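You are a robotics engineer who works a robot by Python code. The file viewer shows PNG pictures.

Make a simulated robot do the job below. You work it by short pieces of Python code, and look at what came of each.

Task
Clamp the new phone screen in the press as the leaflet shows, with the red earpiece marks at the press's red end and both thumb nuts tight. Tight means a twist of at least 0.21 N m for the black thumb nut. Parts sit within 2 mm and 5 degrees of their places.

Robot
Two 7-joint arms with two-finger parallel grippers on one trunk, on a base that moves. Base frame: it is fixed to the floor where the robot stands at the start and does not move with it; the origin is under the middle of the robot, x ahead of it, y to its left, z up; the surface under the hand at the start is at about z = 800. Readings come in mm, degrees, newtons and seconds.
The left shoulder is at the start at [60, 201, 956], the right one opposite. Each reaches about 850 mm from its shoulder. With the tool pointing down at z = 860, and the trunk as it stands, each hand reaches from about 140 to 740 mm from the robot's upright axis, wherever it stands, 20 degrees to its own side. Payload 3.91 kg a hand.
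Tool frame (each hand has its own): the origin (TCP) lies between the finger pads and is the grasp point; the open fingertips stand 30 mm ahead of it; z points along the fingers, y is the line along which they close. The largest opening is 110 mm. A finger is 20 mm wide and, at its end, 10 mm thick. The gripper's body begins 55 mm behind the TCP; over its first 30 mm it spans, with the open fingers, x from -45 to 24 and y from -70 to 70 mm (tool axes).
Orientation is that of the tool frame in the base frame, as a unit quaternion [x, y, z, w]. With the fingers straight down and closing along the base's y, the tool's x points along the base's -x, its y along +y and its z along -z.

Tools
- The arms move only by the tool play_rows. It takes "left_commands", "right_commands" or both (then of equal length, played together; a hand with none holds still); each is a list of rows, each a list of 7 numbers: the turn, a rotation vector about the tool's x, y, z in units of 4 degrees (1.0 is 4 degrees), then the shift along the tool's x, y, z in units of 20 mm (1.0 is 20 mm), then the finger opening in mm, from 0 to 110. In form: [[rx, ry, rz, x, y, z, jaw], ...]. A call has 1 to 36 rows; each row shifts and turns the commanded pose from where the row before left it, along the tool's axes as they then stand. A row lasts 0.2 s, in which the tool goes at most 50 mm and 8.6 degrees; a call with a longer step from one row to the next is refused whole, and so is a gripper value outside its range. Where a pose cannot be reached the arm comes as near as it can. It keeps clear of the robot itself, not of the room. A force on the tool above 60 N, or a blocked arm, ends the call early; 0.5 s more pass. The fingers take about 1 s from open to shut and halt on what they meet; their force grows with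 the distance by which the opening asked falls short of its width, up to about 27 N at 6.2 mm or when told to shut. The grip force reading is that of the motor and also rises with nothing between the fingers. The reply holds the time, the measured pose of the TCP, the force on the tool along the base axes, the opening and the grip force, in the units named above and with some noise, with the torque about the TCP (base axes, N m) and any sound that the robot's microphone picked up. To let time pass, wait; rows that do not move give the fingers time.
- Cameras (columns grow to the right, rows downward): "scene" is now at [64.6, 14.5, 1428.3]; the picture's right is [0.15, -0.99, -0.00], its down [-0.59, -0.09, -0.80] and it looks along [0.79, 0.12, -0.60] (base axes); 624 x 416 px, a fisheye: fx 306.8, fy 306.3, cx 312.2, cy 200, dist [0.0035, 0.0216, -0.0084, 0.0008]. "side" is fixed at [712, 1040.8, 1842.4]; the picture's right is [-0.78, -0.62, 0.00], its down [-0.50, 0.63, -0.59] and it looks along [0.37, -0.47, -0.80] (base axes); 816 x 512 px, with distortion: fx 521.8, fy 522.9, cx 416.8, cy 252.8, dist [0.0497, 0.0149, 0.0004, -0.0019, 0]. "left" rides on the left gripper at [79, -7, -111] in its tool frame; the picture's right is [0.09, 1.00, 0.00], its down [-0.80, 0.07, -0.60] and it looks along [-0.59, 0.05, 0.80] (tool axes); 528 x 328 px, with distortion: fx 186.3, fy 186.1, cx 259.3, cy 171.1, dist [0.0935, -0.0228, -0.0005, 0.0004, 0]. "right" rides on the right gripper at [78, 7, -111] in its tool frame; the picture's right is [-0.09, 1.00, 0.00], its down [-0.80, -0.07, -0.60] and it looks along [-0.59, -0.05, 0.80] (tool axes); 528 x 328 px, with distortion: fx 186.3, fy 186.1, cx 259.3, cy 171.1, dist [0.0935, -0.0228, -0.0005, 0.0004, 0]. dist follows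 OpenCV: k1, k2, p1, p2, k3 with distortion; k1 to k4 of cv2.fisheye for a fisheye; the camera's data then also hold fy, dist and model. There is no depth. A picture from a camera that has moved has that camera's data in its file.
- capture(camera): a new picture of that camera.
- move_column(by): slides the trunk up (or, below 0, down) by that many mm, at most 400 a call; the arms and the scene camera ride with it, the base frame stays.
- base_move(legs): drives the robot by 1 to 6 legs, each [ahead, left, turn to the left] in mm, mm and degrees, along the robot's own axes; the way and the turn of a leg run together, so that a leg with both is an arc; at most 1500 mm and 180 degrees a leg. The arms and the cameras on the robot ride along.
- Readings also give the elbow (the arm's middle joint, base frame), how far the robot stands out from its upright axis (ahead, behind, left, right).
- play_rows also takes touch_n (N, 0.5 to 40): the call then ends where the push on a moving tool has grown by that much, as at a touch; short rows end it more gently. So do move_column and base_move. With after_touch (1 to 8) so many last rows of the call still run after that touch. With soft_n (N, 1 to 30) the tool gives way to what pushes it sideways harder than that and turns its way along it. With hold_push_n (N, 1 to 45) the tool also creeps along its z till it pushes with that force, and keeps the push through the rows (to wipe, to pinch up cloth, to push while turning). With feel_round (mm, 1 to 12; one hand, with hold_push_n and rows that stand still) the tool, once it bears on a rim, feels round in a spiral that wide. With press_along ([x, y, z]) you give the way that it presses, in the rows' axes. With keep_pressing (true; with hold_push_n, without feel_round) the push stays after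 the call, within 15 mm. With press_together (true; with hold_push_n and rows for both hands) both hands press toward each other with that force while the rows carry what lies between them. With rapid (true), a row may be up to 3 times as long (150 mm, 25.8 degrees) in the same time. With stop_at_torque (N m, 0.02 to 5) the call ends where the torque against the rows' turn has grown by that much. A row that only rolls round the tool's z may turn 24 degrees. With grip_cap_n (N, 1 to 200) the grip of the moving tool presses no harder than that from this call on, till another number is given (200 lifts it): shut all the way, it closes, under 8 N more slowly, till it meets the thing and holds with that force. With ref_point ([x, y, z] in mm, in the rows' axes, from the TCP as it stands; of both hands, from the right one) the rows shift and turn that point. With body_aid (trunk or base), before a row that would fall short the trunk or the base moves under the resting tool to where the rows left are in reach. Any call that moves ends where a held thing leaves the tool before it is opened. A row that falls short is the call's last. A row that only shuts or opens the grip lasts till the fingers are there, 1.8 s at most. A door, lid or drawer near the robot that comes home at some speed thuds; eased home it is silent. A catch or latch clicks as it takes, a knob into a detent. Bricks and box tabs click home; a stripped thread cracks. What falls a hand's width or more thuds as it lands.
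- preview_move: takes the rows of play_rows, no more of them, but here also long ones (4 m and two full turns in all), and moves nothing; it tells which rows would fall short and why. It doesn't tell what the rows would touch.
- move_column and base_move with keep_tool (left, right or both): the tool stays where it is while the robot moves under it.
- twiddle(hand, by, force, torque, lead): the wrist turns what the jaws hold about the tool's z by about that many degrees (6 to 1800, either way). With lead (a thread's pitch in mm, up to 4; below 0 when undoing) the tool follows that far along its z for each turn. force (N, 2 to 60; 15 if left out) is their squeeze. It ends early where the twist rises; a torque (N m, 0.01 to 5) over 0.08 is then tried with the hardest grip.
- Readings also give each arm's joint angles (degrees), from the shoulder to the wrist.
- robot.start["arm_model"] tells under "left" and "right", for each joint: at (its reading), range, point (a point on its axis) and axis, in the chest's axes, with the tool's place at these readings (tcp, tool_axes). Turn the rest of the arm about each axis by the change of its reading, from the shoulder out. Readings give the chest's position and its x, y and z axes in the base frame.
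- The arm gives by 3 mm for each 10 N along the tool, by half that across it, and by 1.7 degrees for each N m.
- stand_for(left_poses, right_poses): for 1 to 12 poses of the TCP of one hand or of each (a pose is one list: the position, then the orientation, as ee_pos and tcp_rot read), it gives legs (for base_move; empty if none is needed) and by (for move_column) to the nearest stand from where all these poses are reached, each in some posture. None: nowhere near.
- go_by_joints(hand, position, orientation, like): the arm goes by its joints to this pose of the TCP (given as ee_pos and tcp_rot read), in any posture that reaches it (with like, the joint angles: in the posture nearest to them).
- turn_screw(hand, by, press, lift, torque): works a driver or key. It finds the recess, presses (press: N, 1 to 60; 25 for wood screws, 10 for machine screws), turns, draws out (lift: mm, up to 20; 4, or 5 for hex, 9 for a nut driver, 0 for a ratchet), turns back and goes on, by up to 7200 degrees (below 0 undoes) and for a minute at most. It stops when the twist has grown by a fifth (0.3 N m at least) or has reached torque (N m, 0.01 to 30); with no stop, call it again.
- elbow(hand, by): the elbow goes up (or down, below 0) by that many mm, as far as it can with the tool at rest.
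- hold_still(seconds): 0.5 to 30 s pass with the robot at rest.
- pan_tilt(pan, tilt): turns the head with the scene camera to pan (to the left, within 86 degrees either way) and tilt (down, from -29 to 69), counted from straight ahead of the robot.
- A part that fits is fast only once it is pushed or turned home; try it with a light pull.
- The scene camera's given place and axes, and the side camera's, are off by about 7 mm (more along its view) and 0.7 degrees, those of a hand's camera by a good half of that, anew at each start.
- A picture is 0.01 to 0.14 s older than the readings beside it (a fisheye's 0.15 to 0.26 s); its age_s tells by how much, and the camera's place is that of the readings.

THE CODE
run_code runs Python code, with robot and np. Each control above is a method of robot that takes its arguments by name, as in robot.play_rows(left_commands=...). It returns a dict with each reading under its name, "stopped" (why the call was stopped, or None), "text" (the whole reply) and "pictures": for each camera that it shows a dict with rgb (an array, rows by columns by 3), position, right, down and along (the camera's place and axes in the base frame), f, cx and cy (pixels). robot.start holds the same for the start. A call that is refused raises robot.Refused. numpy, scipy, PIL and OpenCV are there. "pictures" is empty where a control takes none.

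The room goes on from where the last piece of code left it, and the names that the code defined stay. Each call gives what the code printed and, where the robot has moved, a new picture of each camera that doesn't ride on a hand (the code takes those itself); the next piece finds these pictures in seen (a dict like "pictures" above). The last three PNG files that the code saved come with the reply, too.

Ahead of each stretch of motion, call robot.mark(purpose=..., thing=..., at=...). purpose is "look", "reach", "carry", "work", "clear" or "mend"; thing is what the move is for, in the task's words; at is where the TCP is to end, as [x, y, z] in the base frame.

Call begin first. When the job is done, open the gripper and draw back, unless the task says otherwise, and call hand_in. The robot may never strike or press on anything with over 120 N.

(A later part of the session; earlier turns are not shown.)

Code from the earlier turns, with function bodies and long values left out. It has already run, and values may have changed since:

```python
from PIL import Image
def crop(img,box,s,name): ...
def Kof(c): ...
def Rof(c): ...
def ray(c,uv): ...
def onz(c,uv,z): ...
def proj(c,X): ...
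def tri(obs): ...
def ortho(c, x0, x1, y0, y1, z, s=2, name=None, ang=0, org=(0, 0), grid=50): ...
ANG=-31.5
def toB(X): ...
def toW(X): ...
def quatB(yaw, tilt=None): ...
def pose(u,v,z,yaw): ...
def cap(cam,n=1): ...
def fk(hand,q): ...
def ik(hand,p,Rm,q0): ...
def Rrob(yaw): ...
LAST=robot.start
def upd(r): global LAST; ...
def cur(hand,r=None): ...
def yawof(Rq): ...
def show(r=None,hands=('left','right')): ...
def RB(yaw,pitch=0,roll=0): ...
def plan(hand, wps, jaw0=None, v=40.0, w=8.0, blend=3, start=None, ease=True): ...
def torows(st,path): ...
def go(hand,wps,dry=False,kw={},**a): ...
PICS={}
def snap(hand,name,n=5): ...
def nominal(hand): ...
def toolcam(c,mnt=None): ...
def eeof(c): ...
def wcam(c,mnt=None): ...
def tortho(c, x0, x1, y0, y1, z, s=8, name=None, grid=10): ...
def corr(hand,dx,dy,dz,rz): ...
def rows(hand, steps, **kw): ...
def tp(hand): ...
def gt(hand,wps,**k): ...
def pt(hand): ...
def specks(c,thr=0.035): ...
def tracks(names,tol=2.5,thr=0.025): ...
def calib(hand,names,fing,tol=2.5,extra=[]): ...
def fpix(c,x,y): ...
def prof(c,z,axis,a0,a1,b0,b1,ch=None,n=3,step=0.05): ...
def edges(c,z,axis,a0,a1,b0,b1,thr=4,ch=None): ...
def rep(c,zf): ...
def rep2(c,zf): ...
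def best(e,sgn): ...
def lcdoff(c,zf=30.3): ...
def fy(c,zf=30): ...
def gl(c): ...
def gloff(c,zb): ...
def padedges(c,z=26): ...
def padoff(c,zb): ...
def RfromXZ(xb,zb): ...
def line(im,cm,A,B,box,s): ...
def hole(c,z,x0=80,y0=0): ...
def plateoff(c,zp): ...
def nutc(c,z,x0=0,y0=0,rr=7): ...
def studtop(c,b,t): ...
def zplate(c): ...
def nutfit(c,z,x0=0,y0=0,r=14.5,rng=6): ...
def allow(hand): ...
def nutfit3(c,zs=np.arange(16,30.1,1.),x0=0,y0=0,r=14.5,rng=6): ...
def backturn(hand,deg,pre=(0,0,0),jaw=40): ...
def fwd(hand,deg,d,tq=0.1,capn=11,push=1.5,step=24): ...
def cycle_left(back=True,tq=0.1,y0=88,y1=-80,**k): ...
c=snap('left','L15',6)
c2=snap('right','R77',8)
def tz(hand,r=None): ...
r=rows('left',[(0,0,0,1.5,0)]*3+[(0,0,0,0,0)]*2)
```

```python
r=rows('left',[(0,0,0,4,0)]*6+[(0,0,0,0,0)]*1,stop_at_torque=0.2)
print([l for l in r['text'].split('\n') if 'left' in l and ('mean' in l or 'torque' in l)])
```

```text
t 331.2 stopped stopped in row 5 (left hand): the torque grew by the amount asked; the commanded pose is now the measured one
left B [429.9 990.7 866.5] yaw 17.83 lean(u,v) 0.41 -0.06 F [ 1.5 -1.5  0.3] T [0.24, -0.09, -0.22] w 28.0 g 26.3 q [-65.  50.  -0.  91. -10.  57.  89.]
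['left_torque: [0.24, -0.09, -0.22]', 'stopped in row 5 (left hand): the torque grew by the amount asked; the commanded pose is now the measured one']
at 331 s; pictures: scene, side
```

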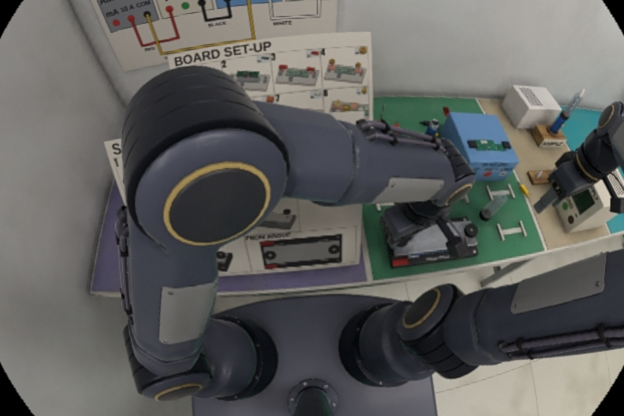

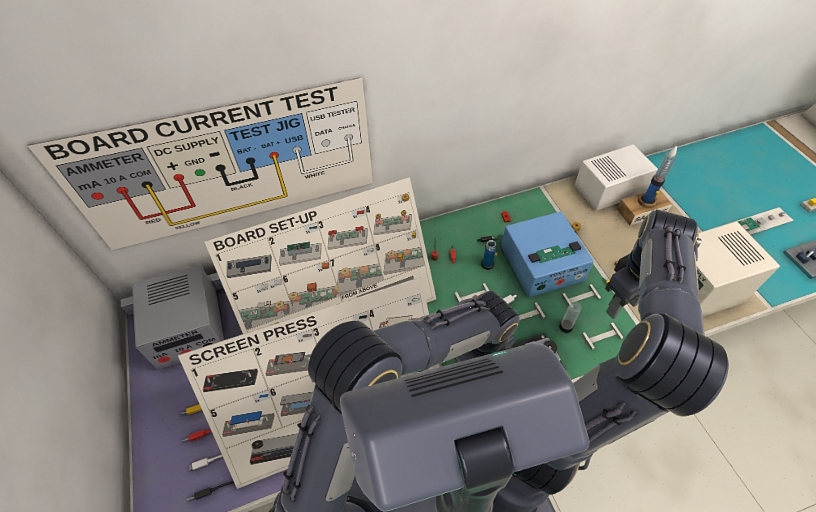

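```python
r=rows('left',[(0,0,0,1.25,0)]*2+[(0,0,0,0,0)]*2)
print([l for l in r['text'].split('\n') if ('left' in l and ('mean' in l or 'torque' in l)) or 'sound' in l or 'heard' in l])
```

```text
t 332.1 stopped None
left B [428.8 991.2 866.4] yaw 15.99 lean(u,v) 0.45 -0.18 F [ 0.4  0.3 -0.5] T [-0.24, 0.02, 0.23] w 28.0 g 26.1 q [-65.  50.   0.  91. -10.  58.  88.]
['left_mean force: [-0.33, -1.23, 0.02]', 'left_torque: [-0.24, 0.02, 0.23]']
at 332 s; pictures: scene, side
```

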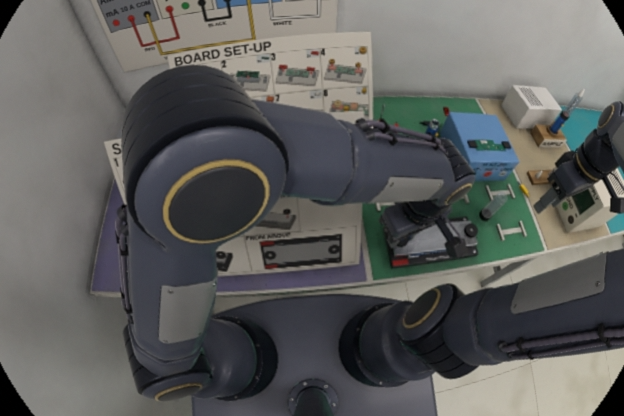

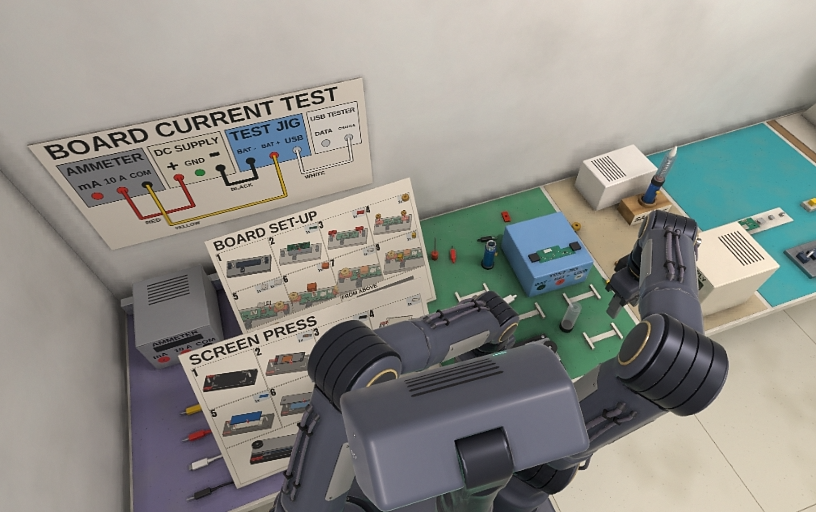

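```python
r=rows('left',[(0,0,0,1.7,0)]*3+[(0,0,0,0,0)]*2)
print([l for l in r['text'].split('\n') if ('left' in l and ('mean' in l or 'torque' in l)) or 'sound' in l or 'heard' in l])
print([k for k in r.keys()])
```

```text
t 333.2 stopped None
left B [428.8 991.1 866.4] yaw 11.35 lean(u,v) 0.45 -0.19 F [-0.7 -1.4  0.7] T [0.04, -0.04, 0.31] w 28.0 g 26.4 q [-64.  50.   1.  90. -11.  58.  84.]
['left_mean force: [0.17, -1.83, -0.19]', 'left_torque: [0.04, -0.04, 0.31]']
['stopped', 'text', 'clock', 'left_ee_pos', 'left_tcp_rot', 'left_contact_force', 'left_mean force', 'left_torque', 'left_gripper_width', 'left_grasp_force', 'left_joint angles', 'left_elbow', 'right_ee_pos', 'right_tcp_rot', 'right_contact_force', 'right_mean force', 'right_torque', 'right_gripper_width', 'right_grasp_force', 'right_joint angles', 'right_elbow', "left joints allow a turn about the tool's z of", 'trunk travel left (down, up)', 'robot x, y, heading', 'stands out', 'chest position', 'chest axes', 'head pan, tilt', 'pictures']
at 333 s; pictures: scene, side
```

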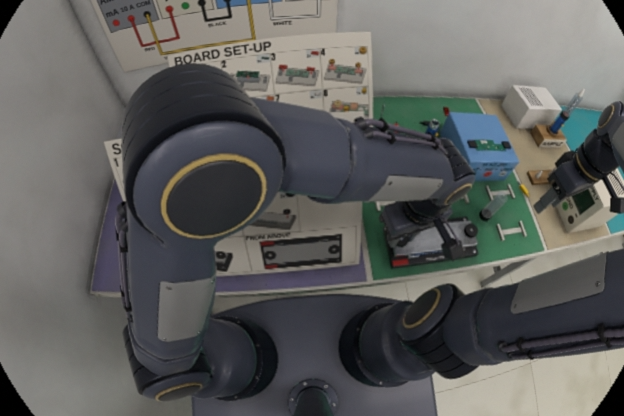

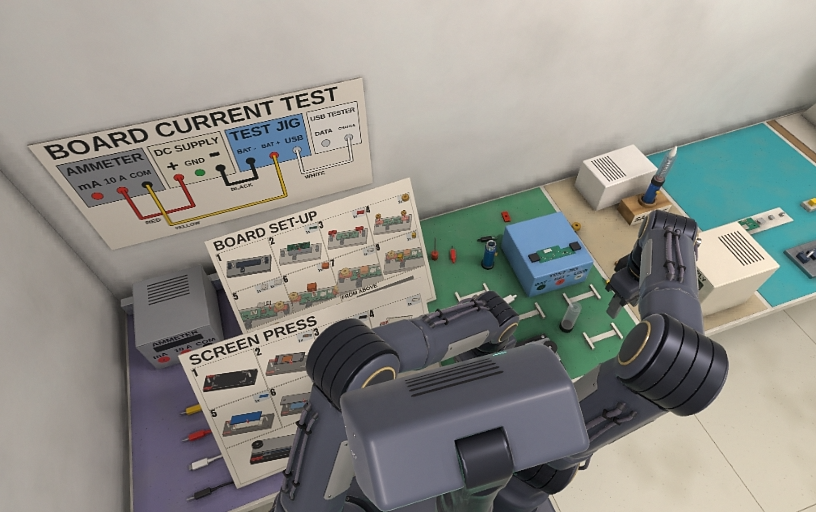

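```python
robot.mark(purpose='clear',thing='black thumb nut (left stud)',at=list(toW([405,1280,1000])))
rows('left',[(0,0,0,0,46)])
wps=[([427,991,930],RB(10),50,25),([410,1030,990],RB(5),70),([405,1280,1000],RB(0),90)]
gt('left',wps,dry=True)
gt('left',wps); print('elbow',toB(LAST['left_elbow']))
robot.mark(purpose='reach',thing='black thumb nut (right stud)',at=list(toW([428,831.5,867])))
wps=[([426,815,955],RB(50),44),([428,831.5,920],RB(65),44,25),([428,831.5,886],RB(70),44,18)]
gt('right',wps,dry=True)
gt('right',wps)
c=snap('right','R78',6); p,q=eeof(c); zt=p[2]-845.5; print(zt,nutfit(c,zt))
tortho(c,-30,30,-35,35,zt,s=10,name='b.png')
Image.fromarray(c['rgb']).resize((1056,656),Image.LANCZOS).save('a.png')
```

```text
t 334.0 stopped None
left B [428.5 992.  864.9] yaw 10.77 lean(u,v) 0.30 -0.13 F [ 0.1 -0.3 -0.2] T [0.01, 0.0, 0.0] w 46.2 g 0.0 q [-64.  50.   1.  91. -11.  58.  83.]
14 rows every row is in reach
t 338.2 stopped None
left B [ 404.1 1280.7  999. ] yaw -0.30 lean(u,v) 0.08 0.14 F [ 1.3 -0.8  0.9] T [0.01, -0.02, -0.01] w 90.3 g 0.0 q [-50.  -4.  -2. 121. -14.  78.  52.]
  true [404.91, 1280.43, 997.45] yaw -0.40 lean 0.24 0.13
elbow [ 217.4 1524.8 1266.3]
12 rows every row is in reach
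t 341.0 stopped None
right B [427.3 834.2 885.3] yaw 70.04 lean(u,v) -0.16 -0.02 F [ 0.6  0.2 -1.6] T [-0.03, 0.01, 0.03] w 44.0 g 0.0 q [ 30.  -9.   2. 129. -22.  53. -85.]
  true [427.9, 832.97, 885.42] yaw 70.08 lean -0.27 -0.10
39.92033828691558 [ 0.8 -2.1]
at 341 s; pictures: scene, side, b.png, a.png
```

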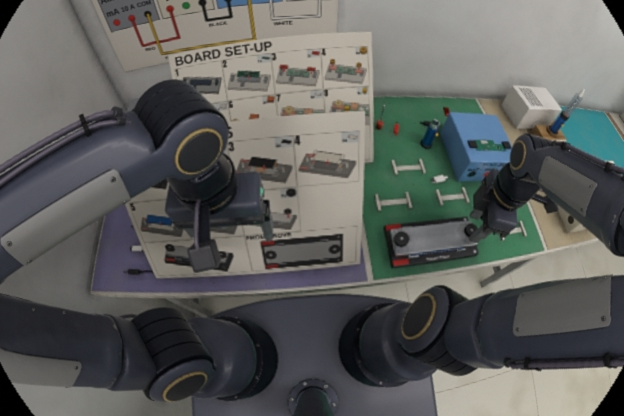

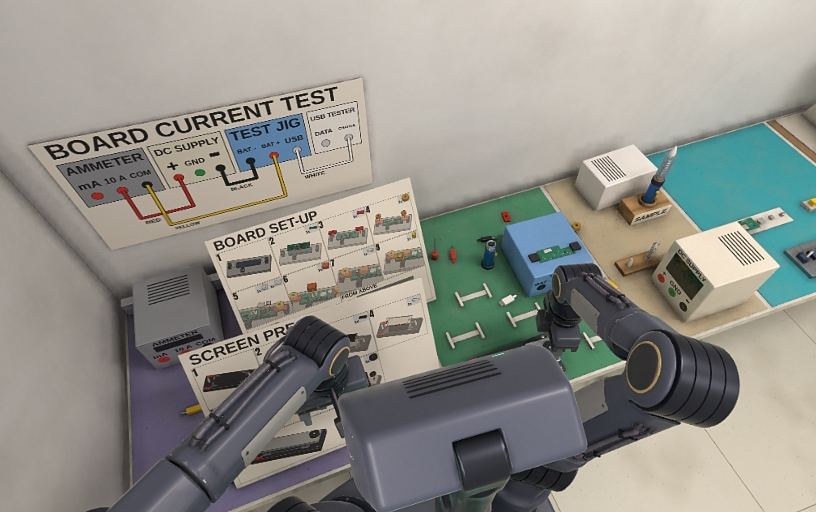

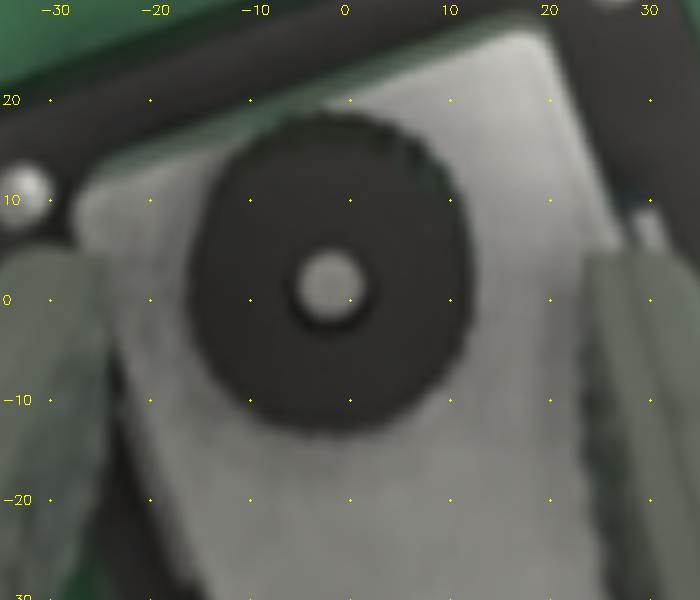

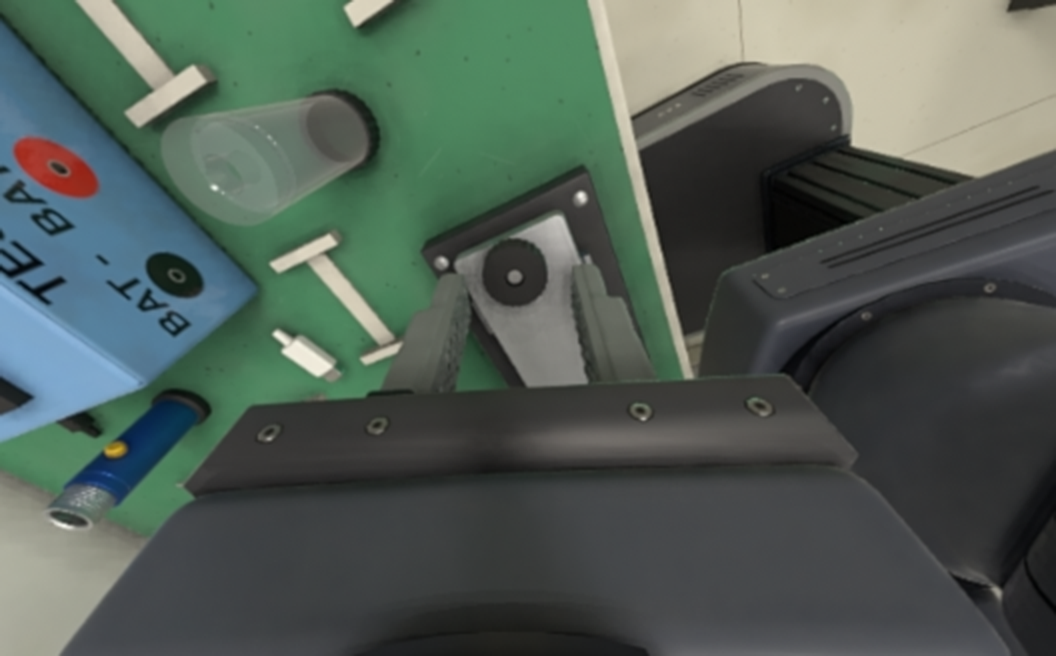

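```python
rows('right',[(0.5,-1.0,5,0,42),(0.4,-0.8,8,0,40),(0,0,4,0,38),(0,0,1.8,0,37)])
c=snap('right','R79',6); p,q=eeof(c); zt=p[2]-845.5; d=nutfit(c,zt); print(zt,d,nutfit3(c))
assert np.abs(d).max()<2.5 and 19<zt<24
robot.mark(purpose='work',thing='black thumb nut (right stud), tighten',at=list(toB(p)*0+p))
dd=np.where(np.abs(d)<0.7,0,d)
rows('right',([(dd[0],dd[1],0,0,33)] if dd.any() else [])+[(0,0,0,0,0)],grip_cap_n=27)
r=rows('right',[(0,0,0,1.5,0)]*3+[(0,0,0,0,0)]*2)
c=snap('right','R80',4); tortho(c,-30,30,-35,35,zt,s=10,name='b.png')
```

```text
t 342.5 stopped None
right B [428.8 832.2 866.8] yaw 70.15 lean(u,v) -0.07 -0.09 F [-1.  -0.1  0.7] T [-0.03, 0.0, 0.01] w 37.7 g 0.1 q [ 30.  -7.   2. 130. -23.  49. -85.]
21.51268297594936 [-0.1 -0. ] [ 1.  0. 20.]
t 343.1 stopped None
right B [428.6 832.1 866.9] yaw 70.15 lean(u,v) -0.16 -0.02 F [-2.4  1.3  0.5] T [0.05, 0.04, 0.01] w 28.7 g 26.8 q [ 30.  -7.   2. 130. -23.  49. -85.]
t 344.2 stopped None
right B [428.6 832.1 866.8] yaw 65.80 lean(u,v) 0.00 0.00 F [-1.3  1.1 -0.2] T [-0.03, -0.01, 0.06] w 28.7 g 27.2 q [ 31.  -7.   2. 130. -23.  49. -80.]
at 344 s; pictures: scene, side, b.png
```

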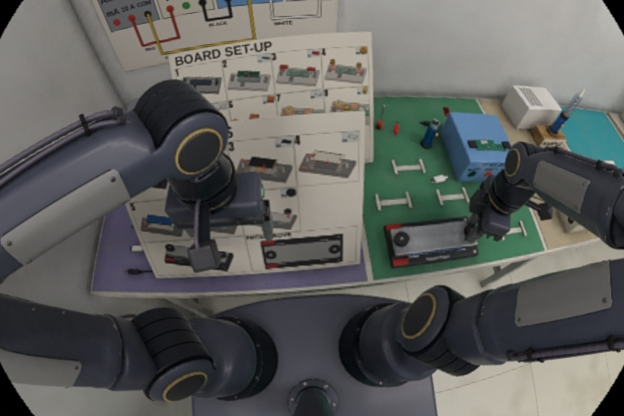

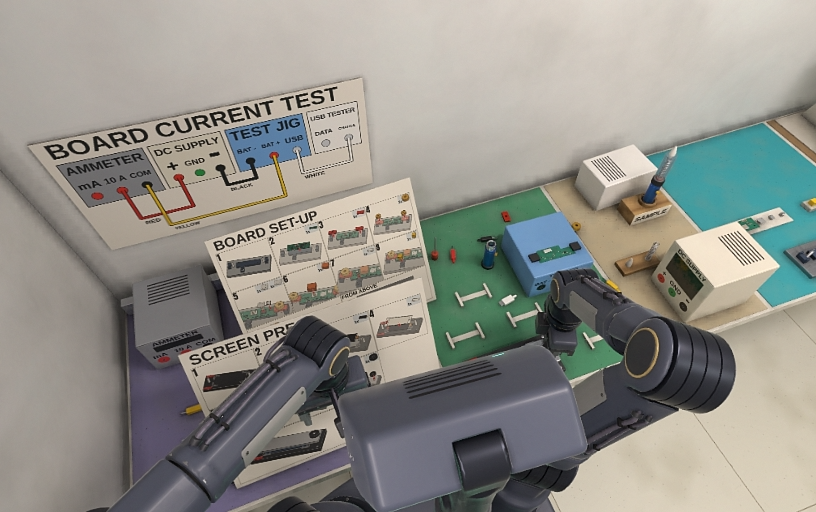

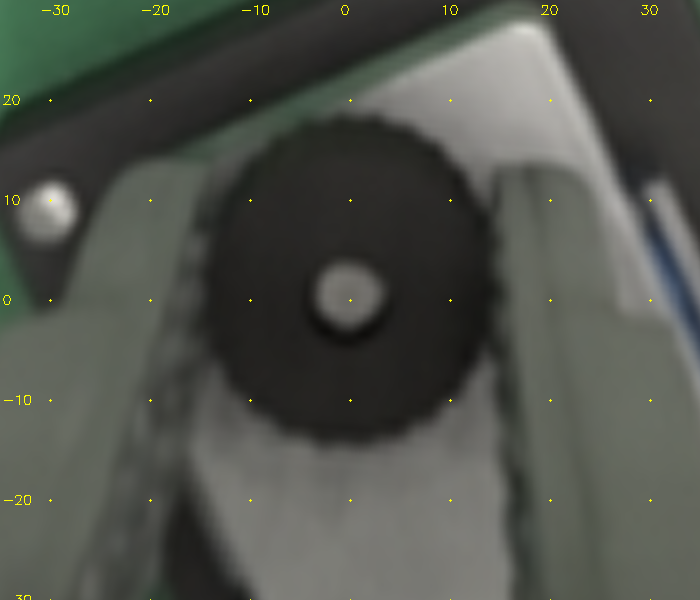

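```python
T=tz('right'); tot=0
for i in range(6):
    if T>=0.275: break
    a=float(np.clip((0.30-T)/0.016,2.5,14)); n=int(np.ceil(a/3.5))
    r=rows('right',[(0,0,0,a/n,0)]*n+[(0,0,0,0,0)]*2); T=tz('right'); tot+=a
    print('   step %.1f total %.1f T %.2f'%(a,tot,T),[l for l in r['text'].split('\n') if 'sound' in l or 'hear' in l or 'crack' in l])
    if r['stopped']: break
c=snap('right','R81',4); Image.fromarray(c['rgb']).resize((1056,656),Image.LANCZOS).save('a.png')
```

```text
t 345.5 stopped None
right B [428.7 832.  866.8] yaw 51.54 lean(u,v) -0.16 0.01 F [-2.5  1.9  0.2] T [-0.07, 0.02, 0.17] w 28.7 g 27.0 q [ 32.  -7.   2. 130. -23.  49. -66.]
   step 14.0 total 14.0 T 0.17 []
t 346.7 stopped None
right B [428.8 831.9 866.8] yaw 43.79 lean(u,v) -0.16 0.02 F [-2.9  1.5 -0.2] T [-0.08, -0.04, 0.23] w 28.7 g 26.9 q [ 32.  -7.   3. 130. -23.  49. -59.]
   step 8.1 total 22.1 T 0.23 []
t 347.6 stopped None
right B [428.9 831.9 866.8] yaw 39.41 lean(u,v) -0.09 -0.07 F [-2.2  0.9  0.6] T [-0.14, 0.04, 0.16] w 28.7 g 27.0 q [ 32.  -6.   3. 130. -23.  49. -54.]
   step 4.4 total 26.5 T 0.16 []
t 348.7 stopped None
right B [428.9 831.8 866.9] yaw 30.70 lean(u,v) -0.12 0.20 F [-1.   2.1 -0.2] T [0.11, 0.01, 0.17] w 28.7 g 27.9 q [ 33.  -6.   4. 130. -23.  49. -46.]
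   step 8.7 total 35.2 T 0.17 []
t 349.8 stopped None
right B [429.4 831.9 866.9] yaw 22.32 lean(u,v) -0.10 -0.05 F [-1.9  1.   1. ] T [-0.08, 0.07, 0.17] w 28.4 g 26.5 q [ 34.  -6.   4. 130. -23.  49. -37.]
   step 8.1 total 43.4 T 0.17 []
t 350.9 stopped None
right B [429.2 832.8 866.2] yaw 14.48 lean(u,v) -0.15 0.06 F [0.1 1.  0.4] T [-0.16, 0.0, 0.33] w 28.3 g 26.3 q [ 34.  -6.   5. 130. -23.  49. -30.]
   step 8.1 total 51.5 T 0.33 []
at 351 s; pictures: scene, side, a.png
```

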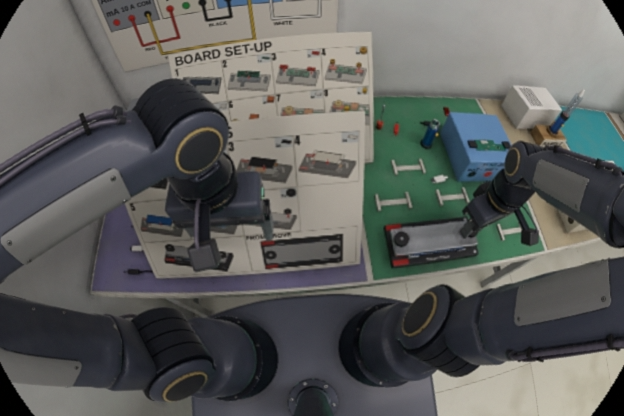

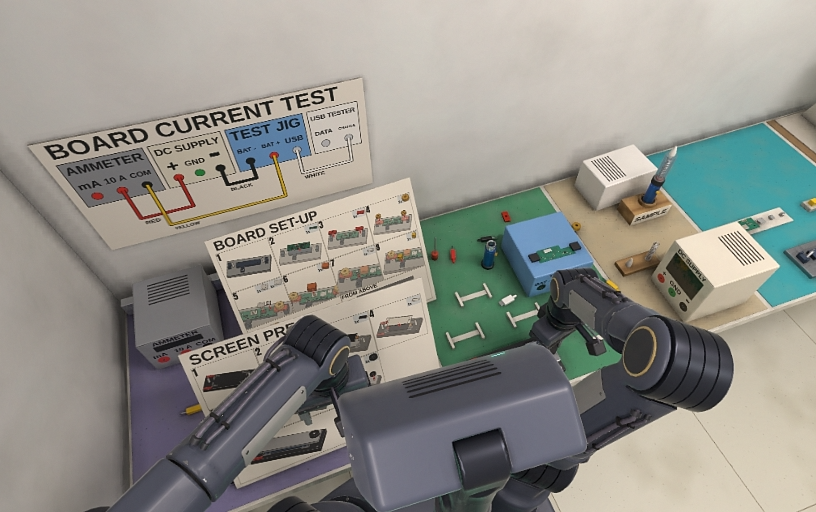

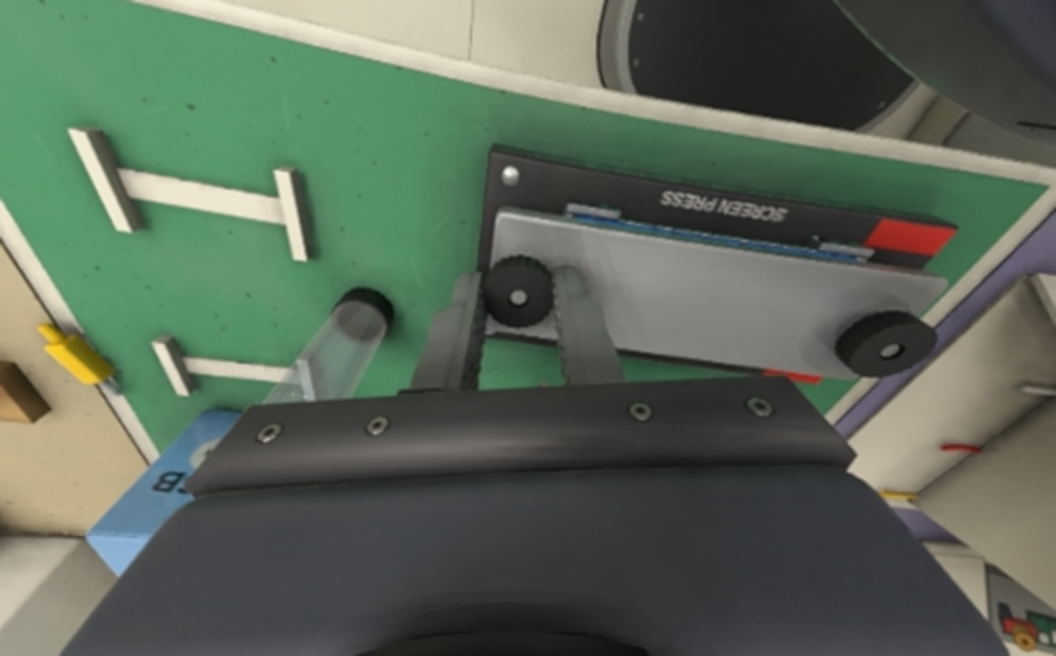

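```python
for i in range(2):
    r=upd(robot.hold_still(seconds=0.5)); print(r['right_torque'],r['right_mean force'],r['right_gripper_width'])
c=snap('right','R82',8)
ims=[ortho(wcam(PICS[k]),380,420,825,1010,826,s=6,grid=10,ang=ANG) for k in ('R72','R82')]
Image.fromarray(np.vstack(ims)).save('a.png')
crop(c['rgb'],(240,80,480,200),5,'b.png')
```

```text
[-0.13, 0.08, 0.23] [0.85, -0.42, -0.18] 28.3
[-0.14, 0.03, 0.23] [1.09, -0.12, -0.04] 28.3
at 352 s; pictures: scene, side, a.png, b.png
```

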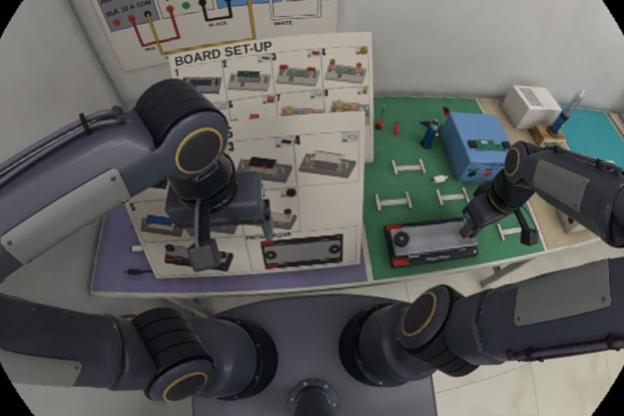

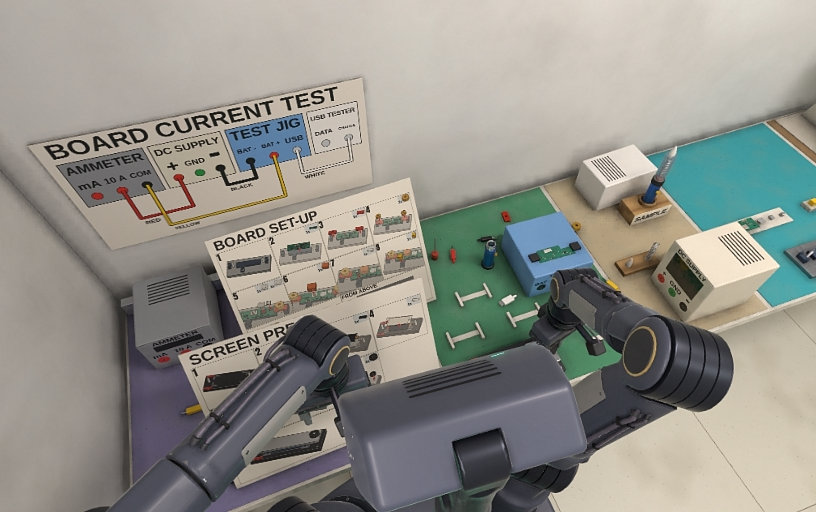

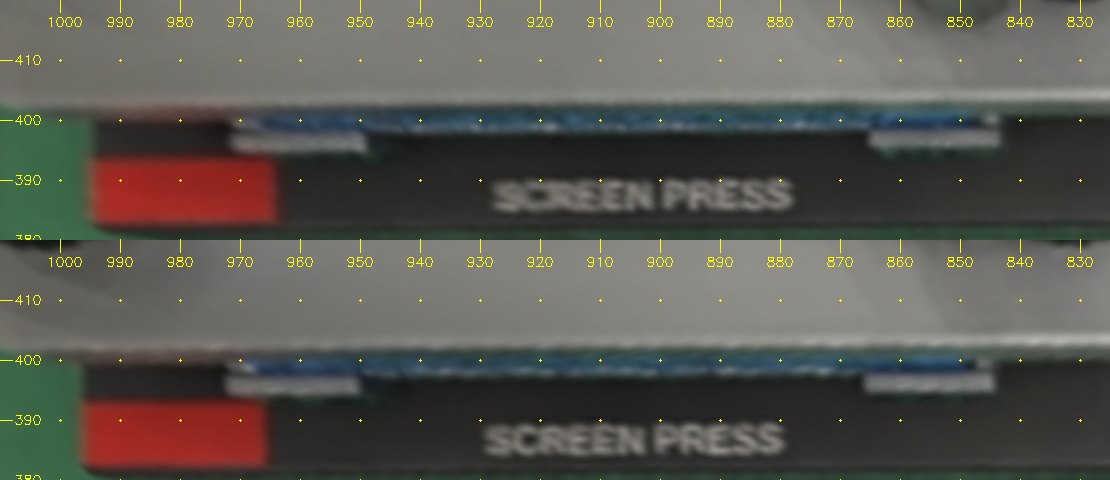

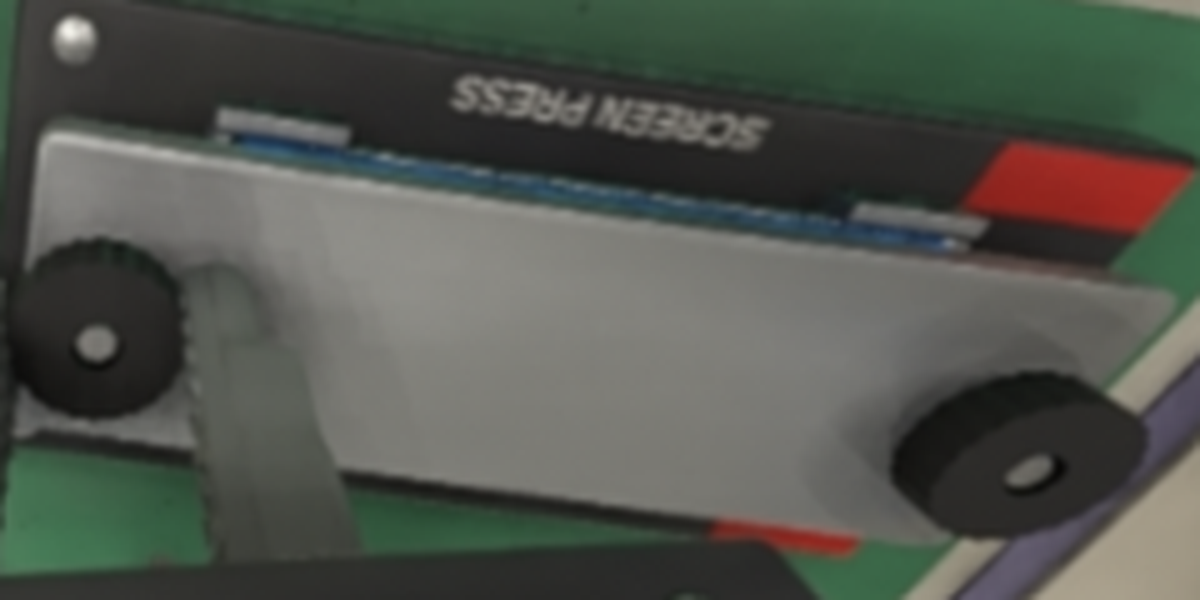

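```python
for i in range(2):
    r=rows('right',[(0,0,0,1.0,0)])
    print([l for l in r['text'].split('\n') if not re.match(r'(left|right|clock|trunk|robot|stands|chest|head)',l)] if (re:=__import__('re')) else 0)
```

```text
t 352.4 stopped None
right B [429.2 832.8 866.2] yaw 13.89 lean(u,v) -0.26 0.02 F [-0.7 -0.2  0.2] T [0.06, -0.07, 0.31] w 28.3 g 27.1 q [ 34.  -6.   5. 130. -23.  49. -29.]
[]
t 352.9 stopped None
right B [429.2 832.6 866.2] yaw 12.75 lean(u,v) -0.36 -0.02 F [0.7 1.1 0.2] T [0.01, -0.04, 0.42] w 28.3 g 26.8 q [ 34.  -6.   5. 130. -23.  49. -28.]
[]
at 353 s; pictures: scene, side
```

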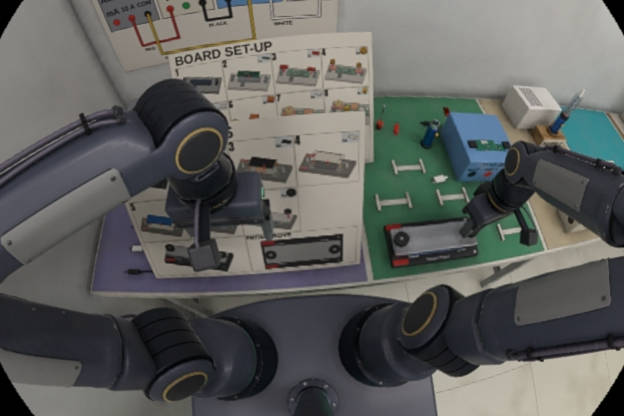

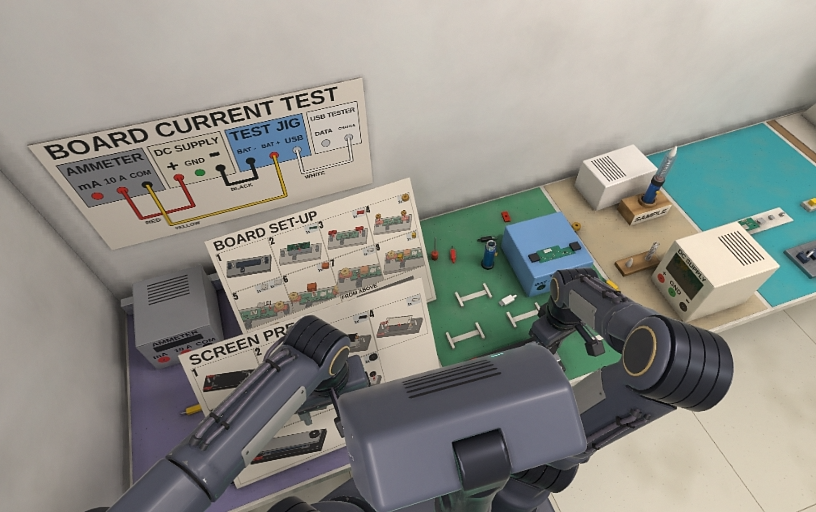

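```python
robot.mark(purpose='clear',thing='black thumb nut (right stud)',at=list(toW([428,833,900])))
rows('right',[(0,0,0,0,44)])
wps=[([428.5,832,902],RB(15),44,18),([428,975,905],RB(55),44),([428,991.5,900],RB(60),44,20),([428,991.5,886],RB(60),44,14)]
st,path=gt('right',wps,dry=True)
t=robot.preview_move(right_commands=torows(st,path)+[[0,0,0,0,0,1.0,40],[0,0,3,0,0,0,30]])['text']; print(t)
if t.startswith('every'):
    robot.mark(purpose='reach',thing='black thumb nut (left stud)',at=list(toW([428,991.5,867])))
    gt('right',wps)
    c=snap('right','R83',6); p,q=eeof(c); zt=p[2]-845.5; print(zt,nutfit(c,zt),'elbow',toB(LAST['right_elbow']))
    tortho(c,-30,30,-35,35,zt,s=10,name='b.png')
    Image.fromarray(c['rgb']).resize((1056,656),Image.LANCZOS).save('a.png')
```

```text
t 353.6 stopped None
right B [429.  832.2 866.5] yaw 12.16 lean(u,v) -0.15 0.06 F [0.1 0.8 0.1] T [0.0, 0.05, -0.01] w 44.4 g 0.1 q [ 34.  -6.   5. 130. -23.  49. -27.]
12 rows every row is in reach
every row is in reach
t 356.3 stopped None
right B [427.2 991.7 885.5] yaw 59.63 lean(u,v) 0.08 -0.08 F [-0.4 -0.3 -0.2] T [-0.04, 0.0, -0.02] w 44.4 g 0.0 q [ 16.  -6.  29. 138. -21.  54. -33.]
  true [428.85, 992.18, 887.97] yaw 59.52 lean 0.25 -0.12
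42.46865334597567 [-0.5 -1.5] elbow [ 198.7  880.8 1271.8]
at 356 s; pictures: scene, side, b.png, a.png
```

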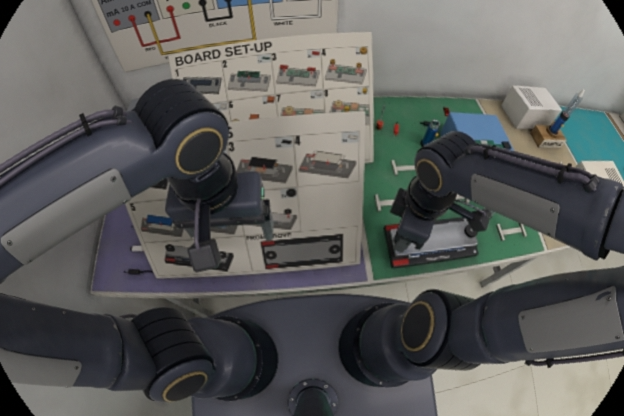

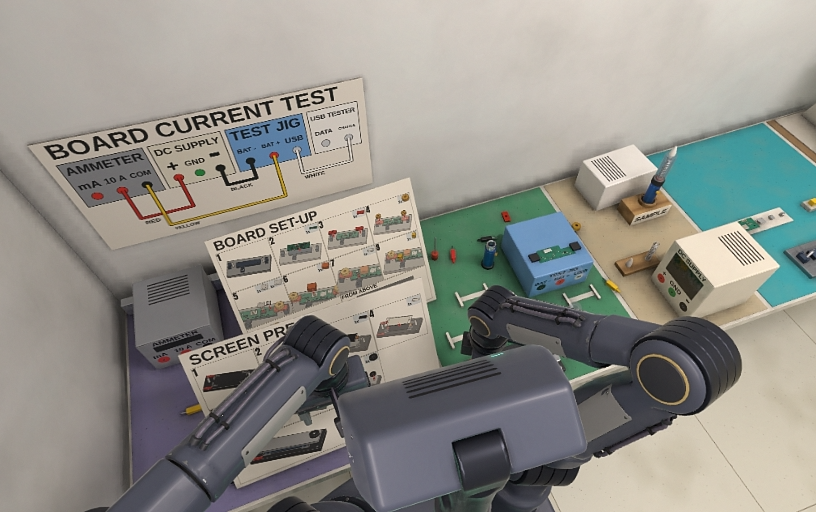

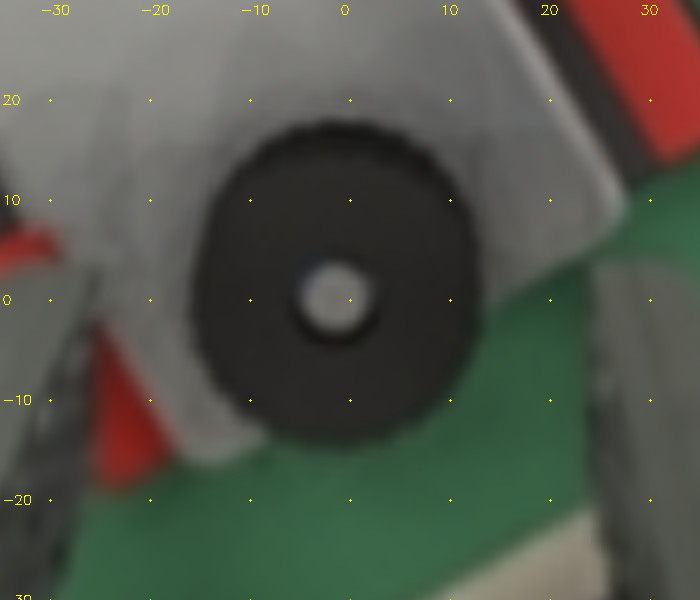

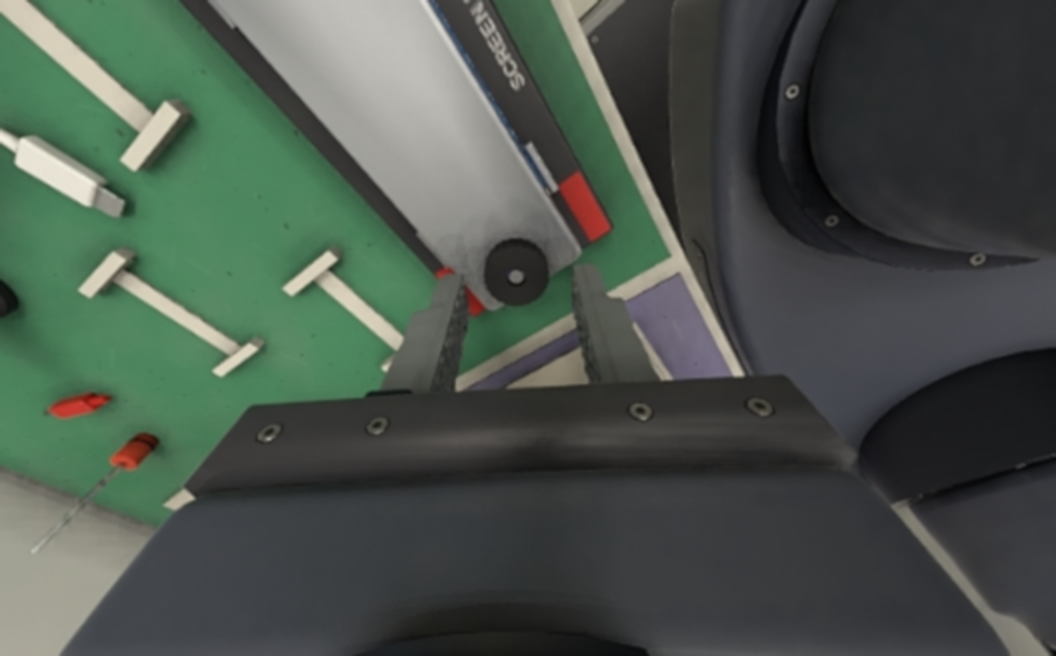

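```python
rows('right',[(0,-0.7,5,0,42),(0,-0.6,8,0,40),(0,0,4.5,0,38),(0,0,2,0,37)])
c=snap('right','R84',6); p,q=eeof(c); zt=p[2]-845.5; d=nutfit(c,zt); print(zt,d,nutfit3(c))
assert np.abs(d).max()<2.5 and 19<zt<24.5
robot.mark(purpose='work',thing='black thumb nut (left stud), check tightness',at=list(p))
dd=np.where(np.abs(d)<0.8,0,d)
rows('right',([(dd[0],dd[1],0,0,33)] if dd.any() else [])+[(0,0,0,0,0)],grip_cap_n=27)
for i in range(5):
    r=rows('right',[(0,0,0,1.0,0)])
    if tz('right')>=0.29: break
```

```text
t 357.6 stopped None
right B [429.3 992.6 866.1] yaw 59.88 lean(u,v) 0.00 -0.16 F [ 0.3  0.2 -1. ] T [0.05, 0.01, -0.03] w 41.1 g 0.0 q [ 16.  -2.  28. 139. -25.  50. -30.]
21.172341553764795 [1.3 0.3] [ 2.2  0.2 20. ]
t 358.3 stopped None
right B [428.6 992.5 866.2] yaw 59.99 lean(u,v) -0.16 -0.00 F [0.  2.5 0.7] T [0.11, -0.08, 0.07] w 28.8 g 27.0 q [ 17.  -2.  28. 139. -25.  50. -31.]
t 358.8 stopped None
right B [428.4 992.4 866.2] yaw 59.52 lean(u,v) 0.24 0.25 F [-0.6  3.6 -0.3] T [0.17, 0.06, 0.28] w 28.8 g 27.2 q [ 17.  -3.  28. 140. -24.  49. -30.]
t 359.2 stopped None
right B [428.3 992.1 866.2] yaw 58.57 lean(u,v) -0.00 0.16 F [-0.5  3.5 -0.1] T [0.02, -0.01, 0.29] w 28.8 g 27.1 q [ 17.  -3.  28. 140. -24.  49. -30.]
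at 359 s; pictures: scene, side
```

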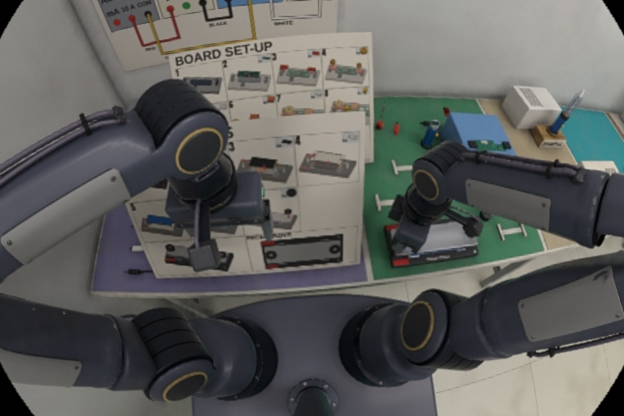

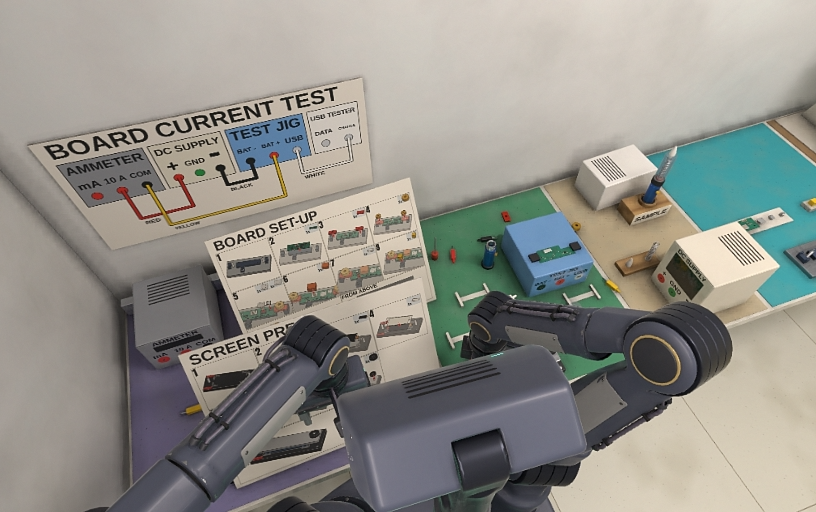

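```python
r=rows('right',[(0,0,0,1.0,0)]*3)
print([l for l in r['text'].split('\n') if not re.match(r'(left|right|clock|trunk|robot|stands|chest|head)',l)])
assert tz('right')>0.2
robot.mark(purpose='clear',thing='screen press',at=list(toW([410,860,1010])))
rows('right',[(0,0,0,0,46)])
wps=[([428,990,925],RB(52),52,22),([415,900,995],RB(15),90),([410,860,1010],RB(0),100)]
gt('right',wps,dry=True)
gt('right',wps)
c=snap('right','R85',8)
Image.fromarray(c['rgb']).resize((1056,656),Image.LANCZOS).save('a.png')
ortho(wcam(c),370,490,790,1030,831,s=5,grid=20,ang=ANG,name='b.png')
s=cap('scene',8); crop(s['rgb'],(340,90,560,290),5,'c.png')
```

```text
t 359.9 stopped None
right B [426.9 990.9 866.3] yaw 55.63 lean(u,v) 0.16 -0.17 F [-1.7  0.6  0.4] T [-0.09, 0.01, 0.29] w 28.8 g 27.2 q [ 17.  -3.  28. 140. -25.  50. -26.]
[]
t 360.7 stopped None
right B [429.5 992.7 866.6] yaw 54.93 lean(u,v) 0.00 0.00 F [-0.9  0.1 -0.1] T [0.02, 0.01, 0.0] w 45.8 g 0.1 q [ 17.  -3.  28. 139. -25.  50. -26.]
13 rows every row is in reach
t 363.8 stopped None
right B [ 409.1  861.2 1008.4] yaw -0.08 lean(u,v) 0.19 0.17 F [ 0.4 -0.   0.1] T [-0.02, 0.01, 0.05] w 100.1 g 0.1 q [ 32. -24.  14. 118. -13.  80. -17.]
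  true [410.03, 859.23, 1009.13] yaw -0.18 lean 0.27 0.29
at 364 s; pictures: scene, side, a.png, b.png, c.png
```

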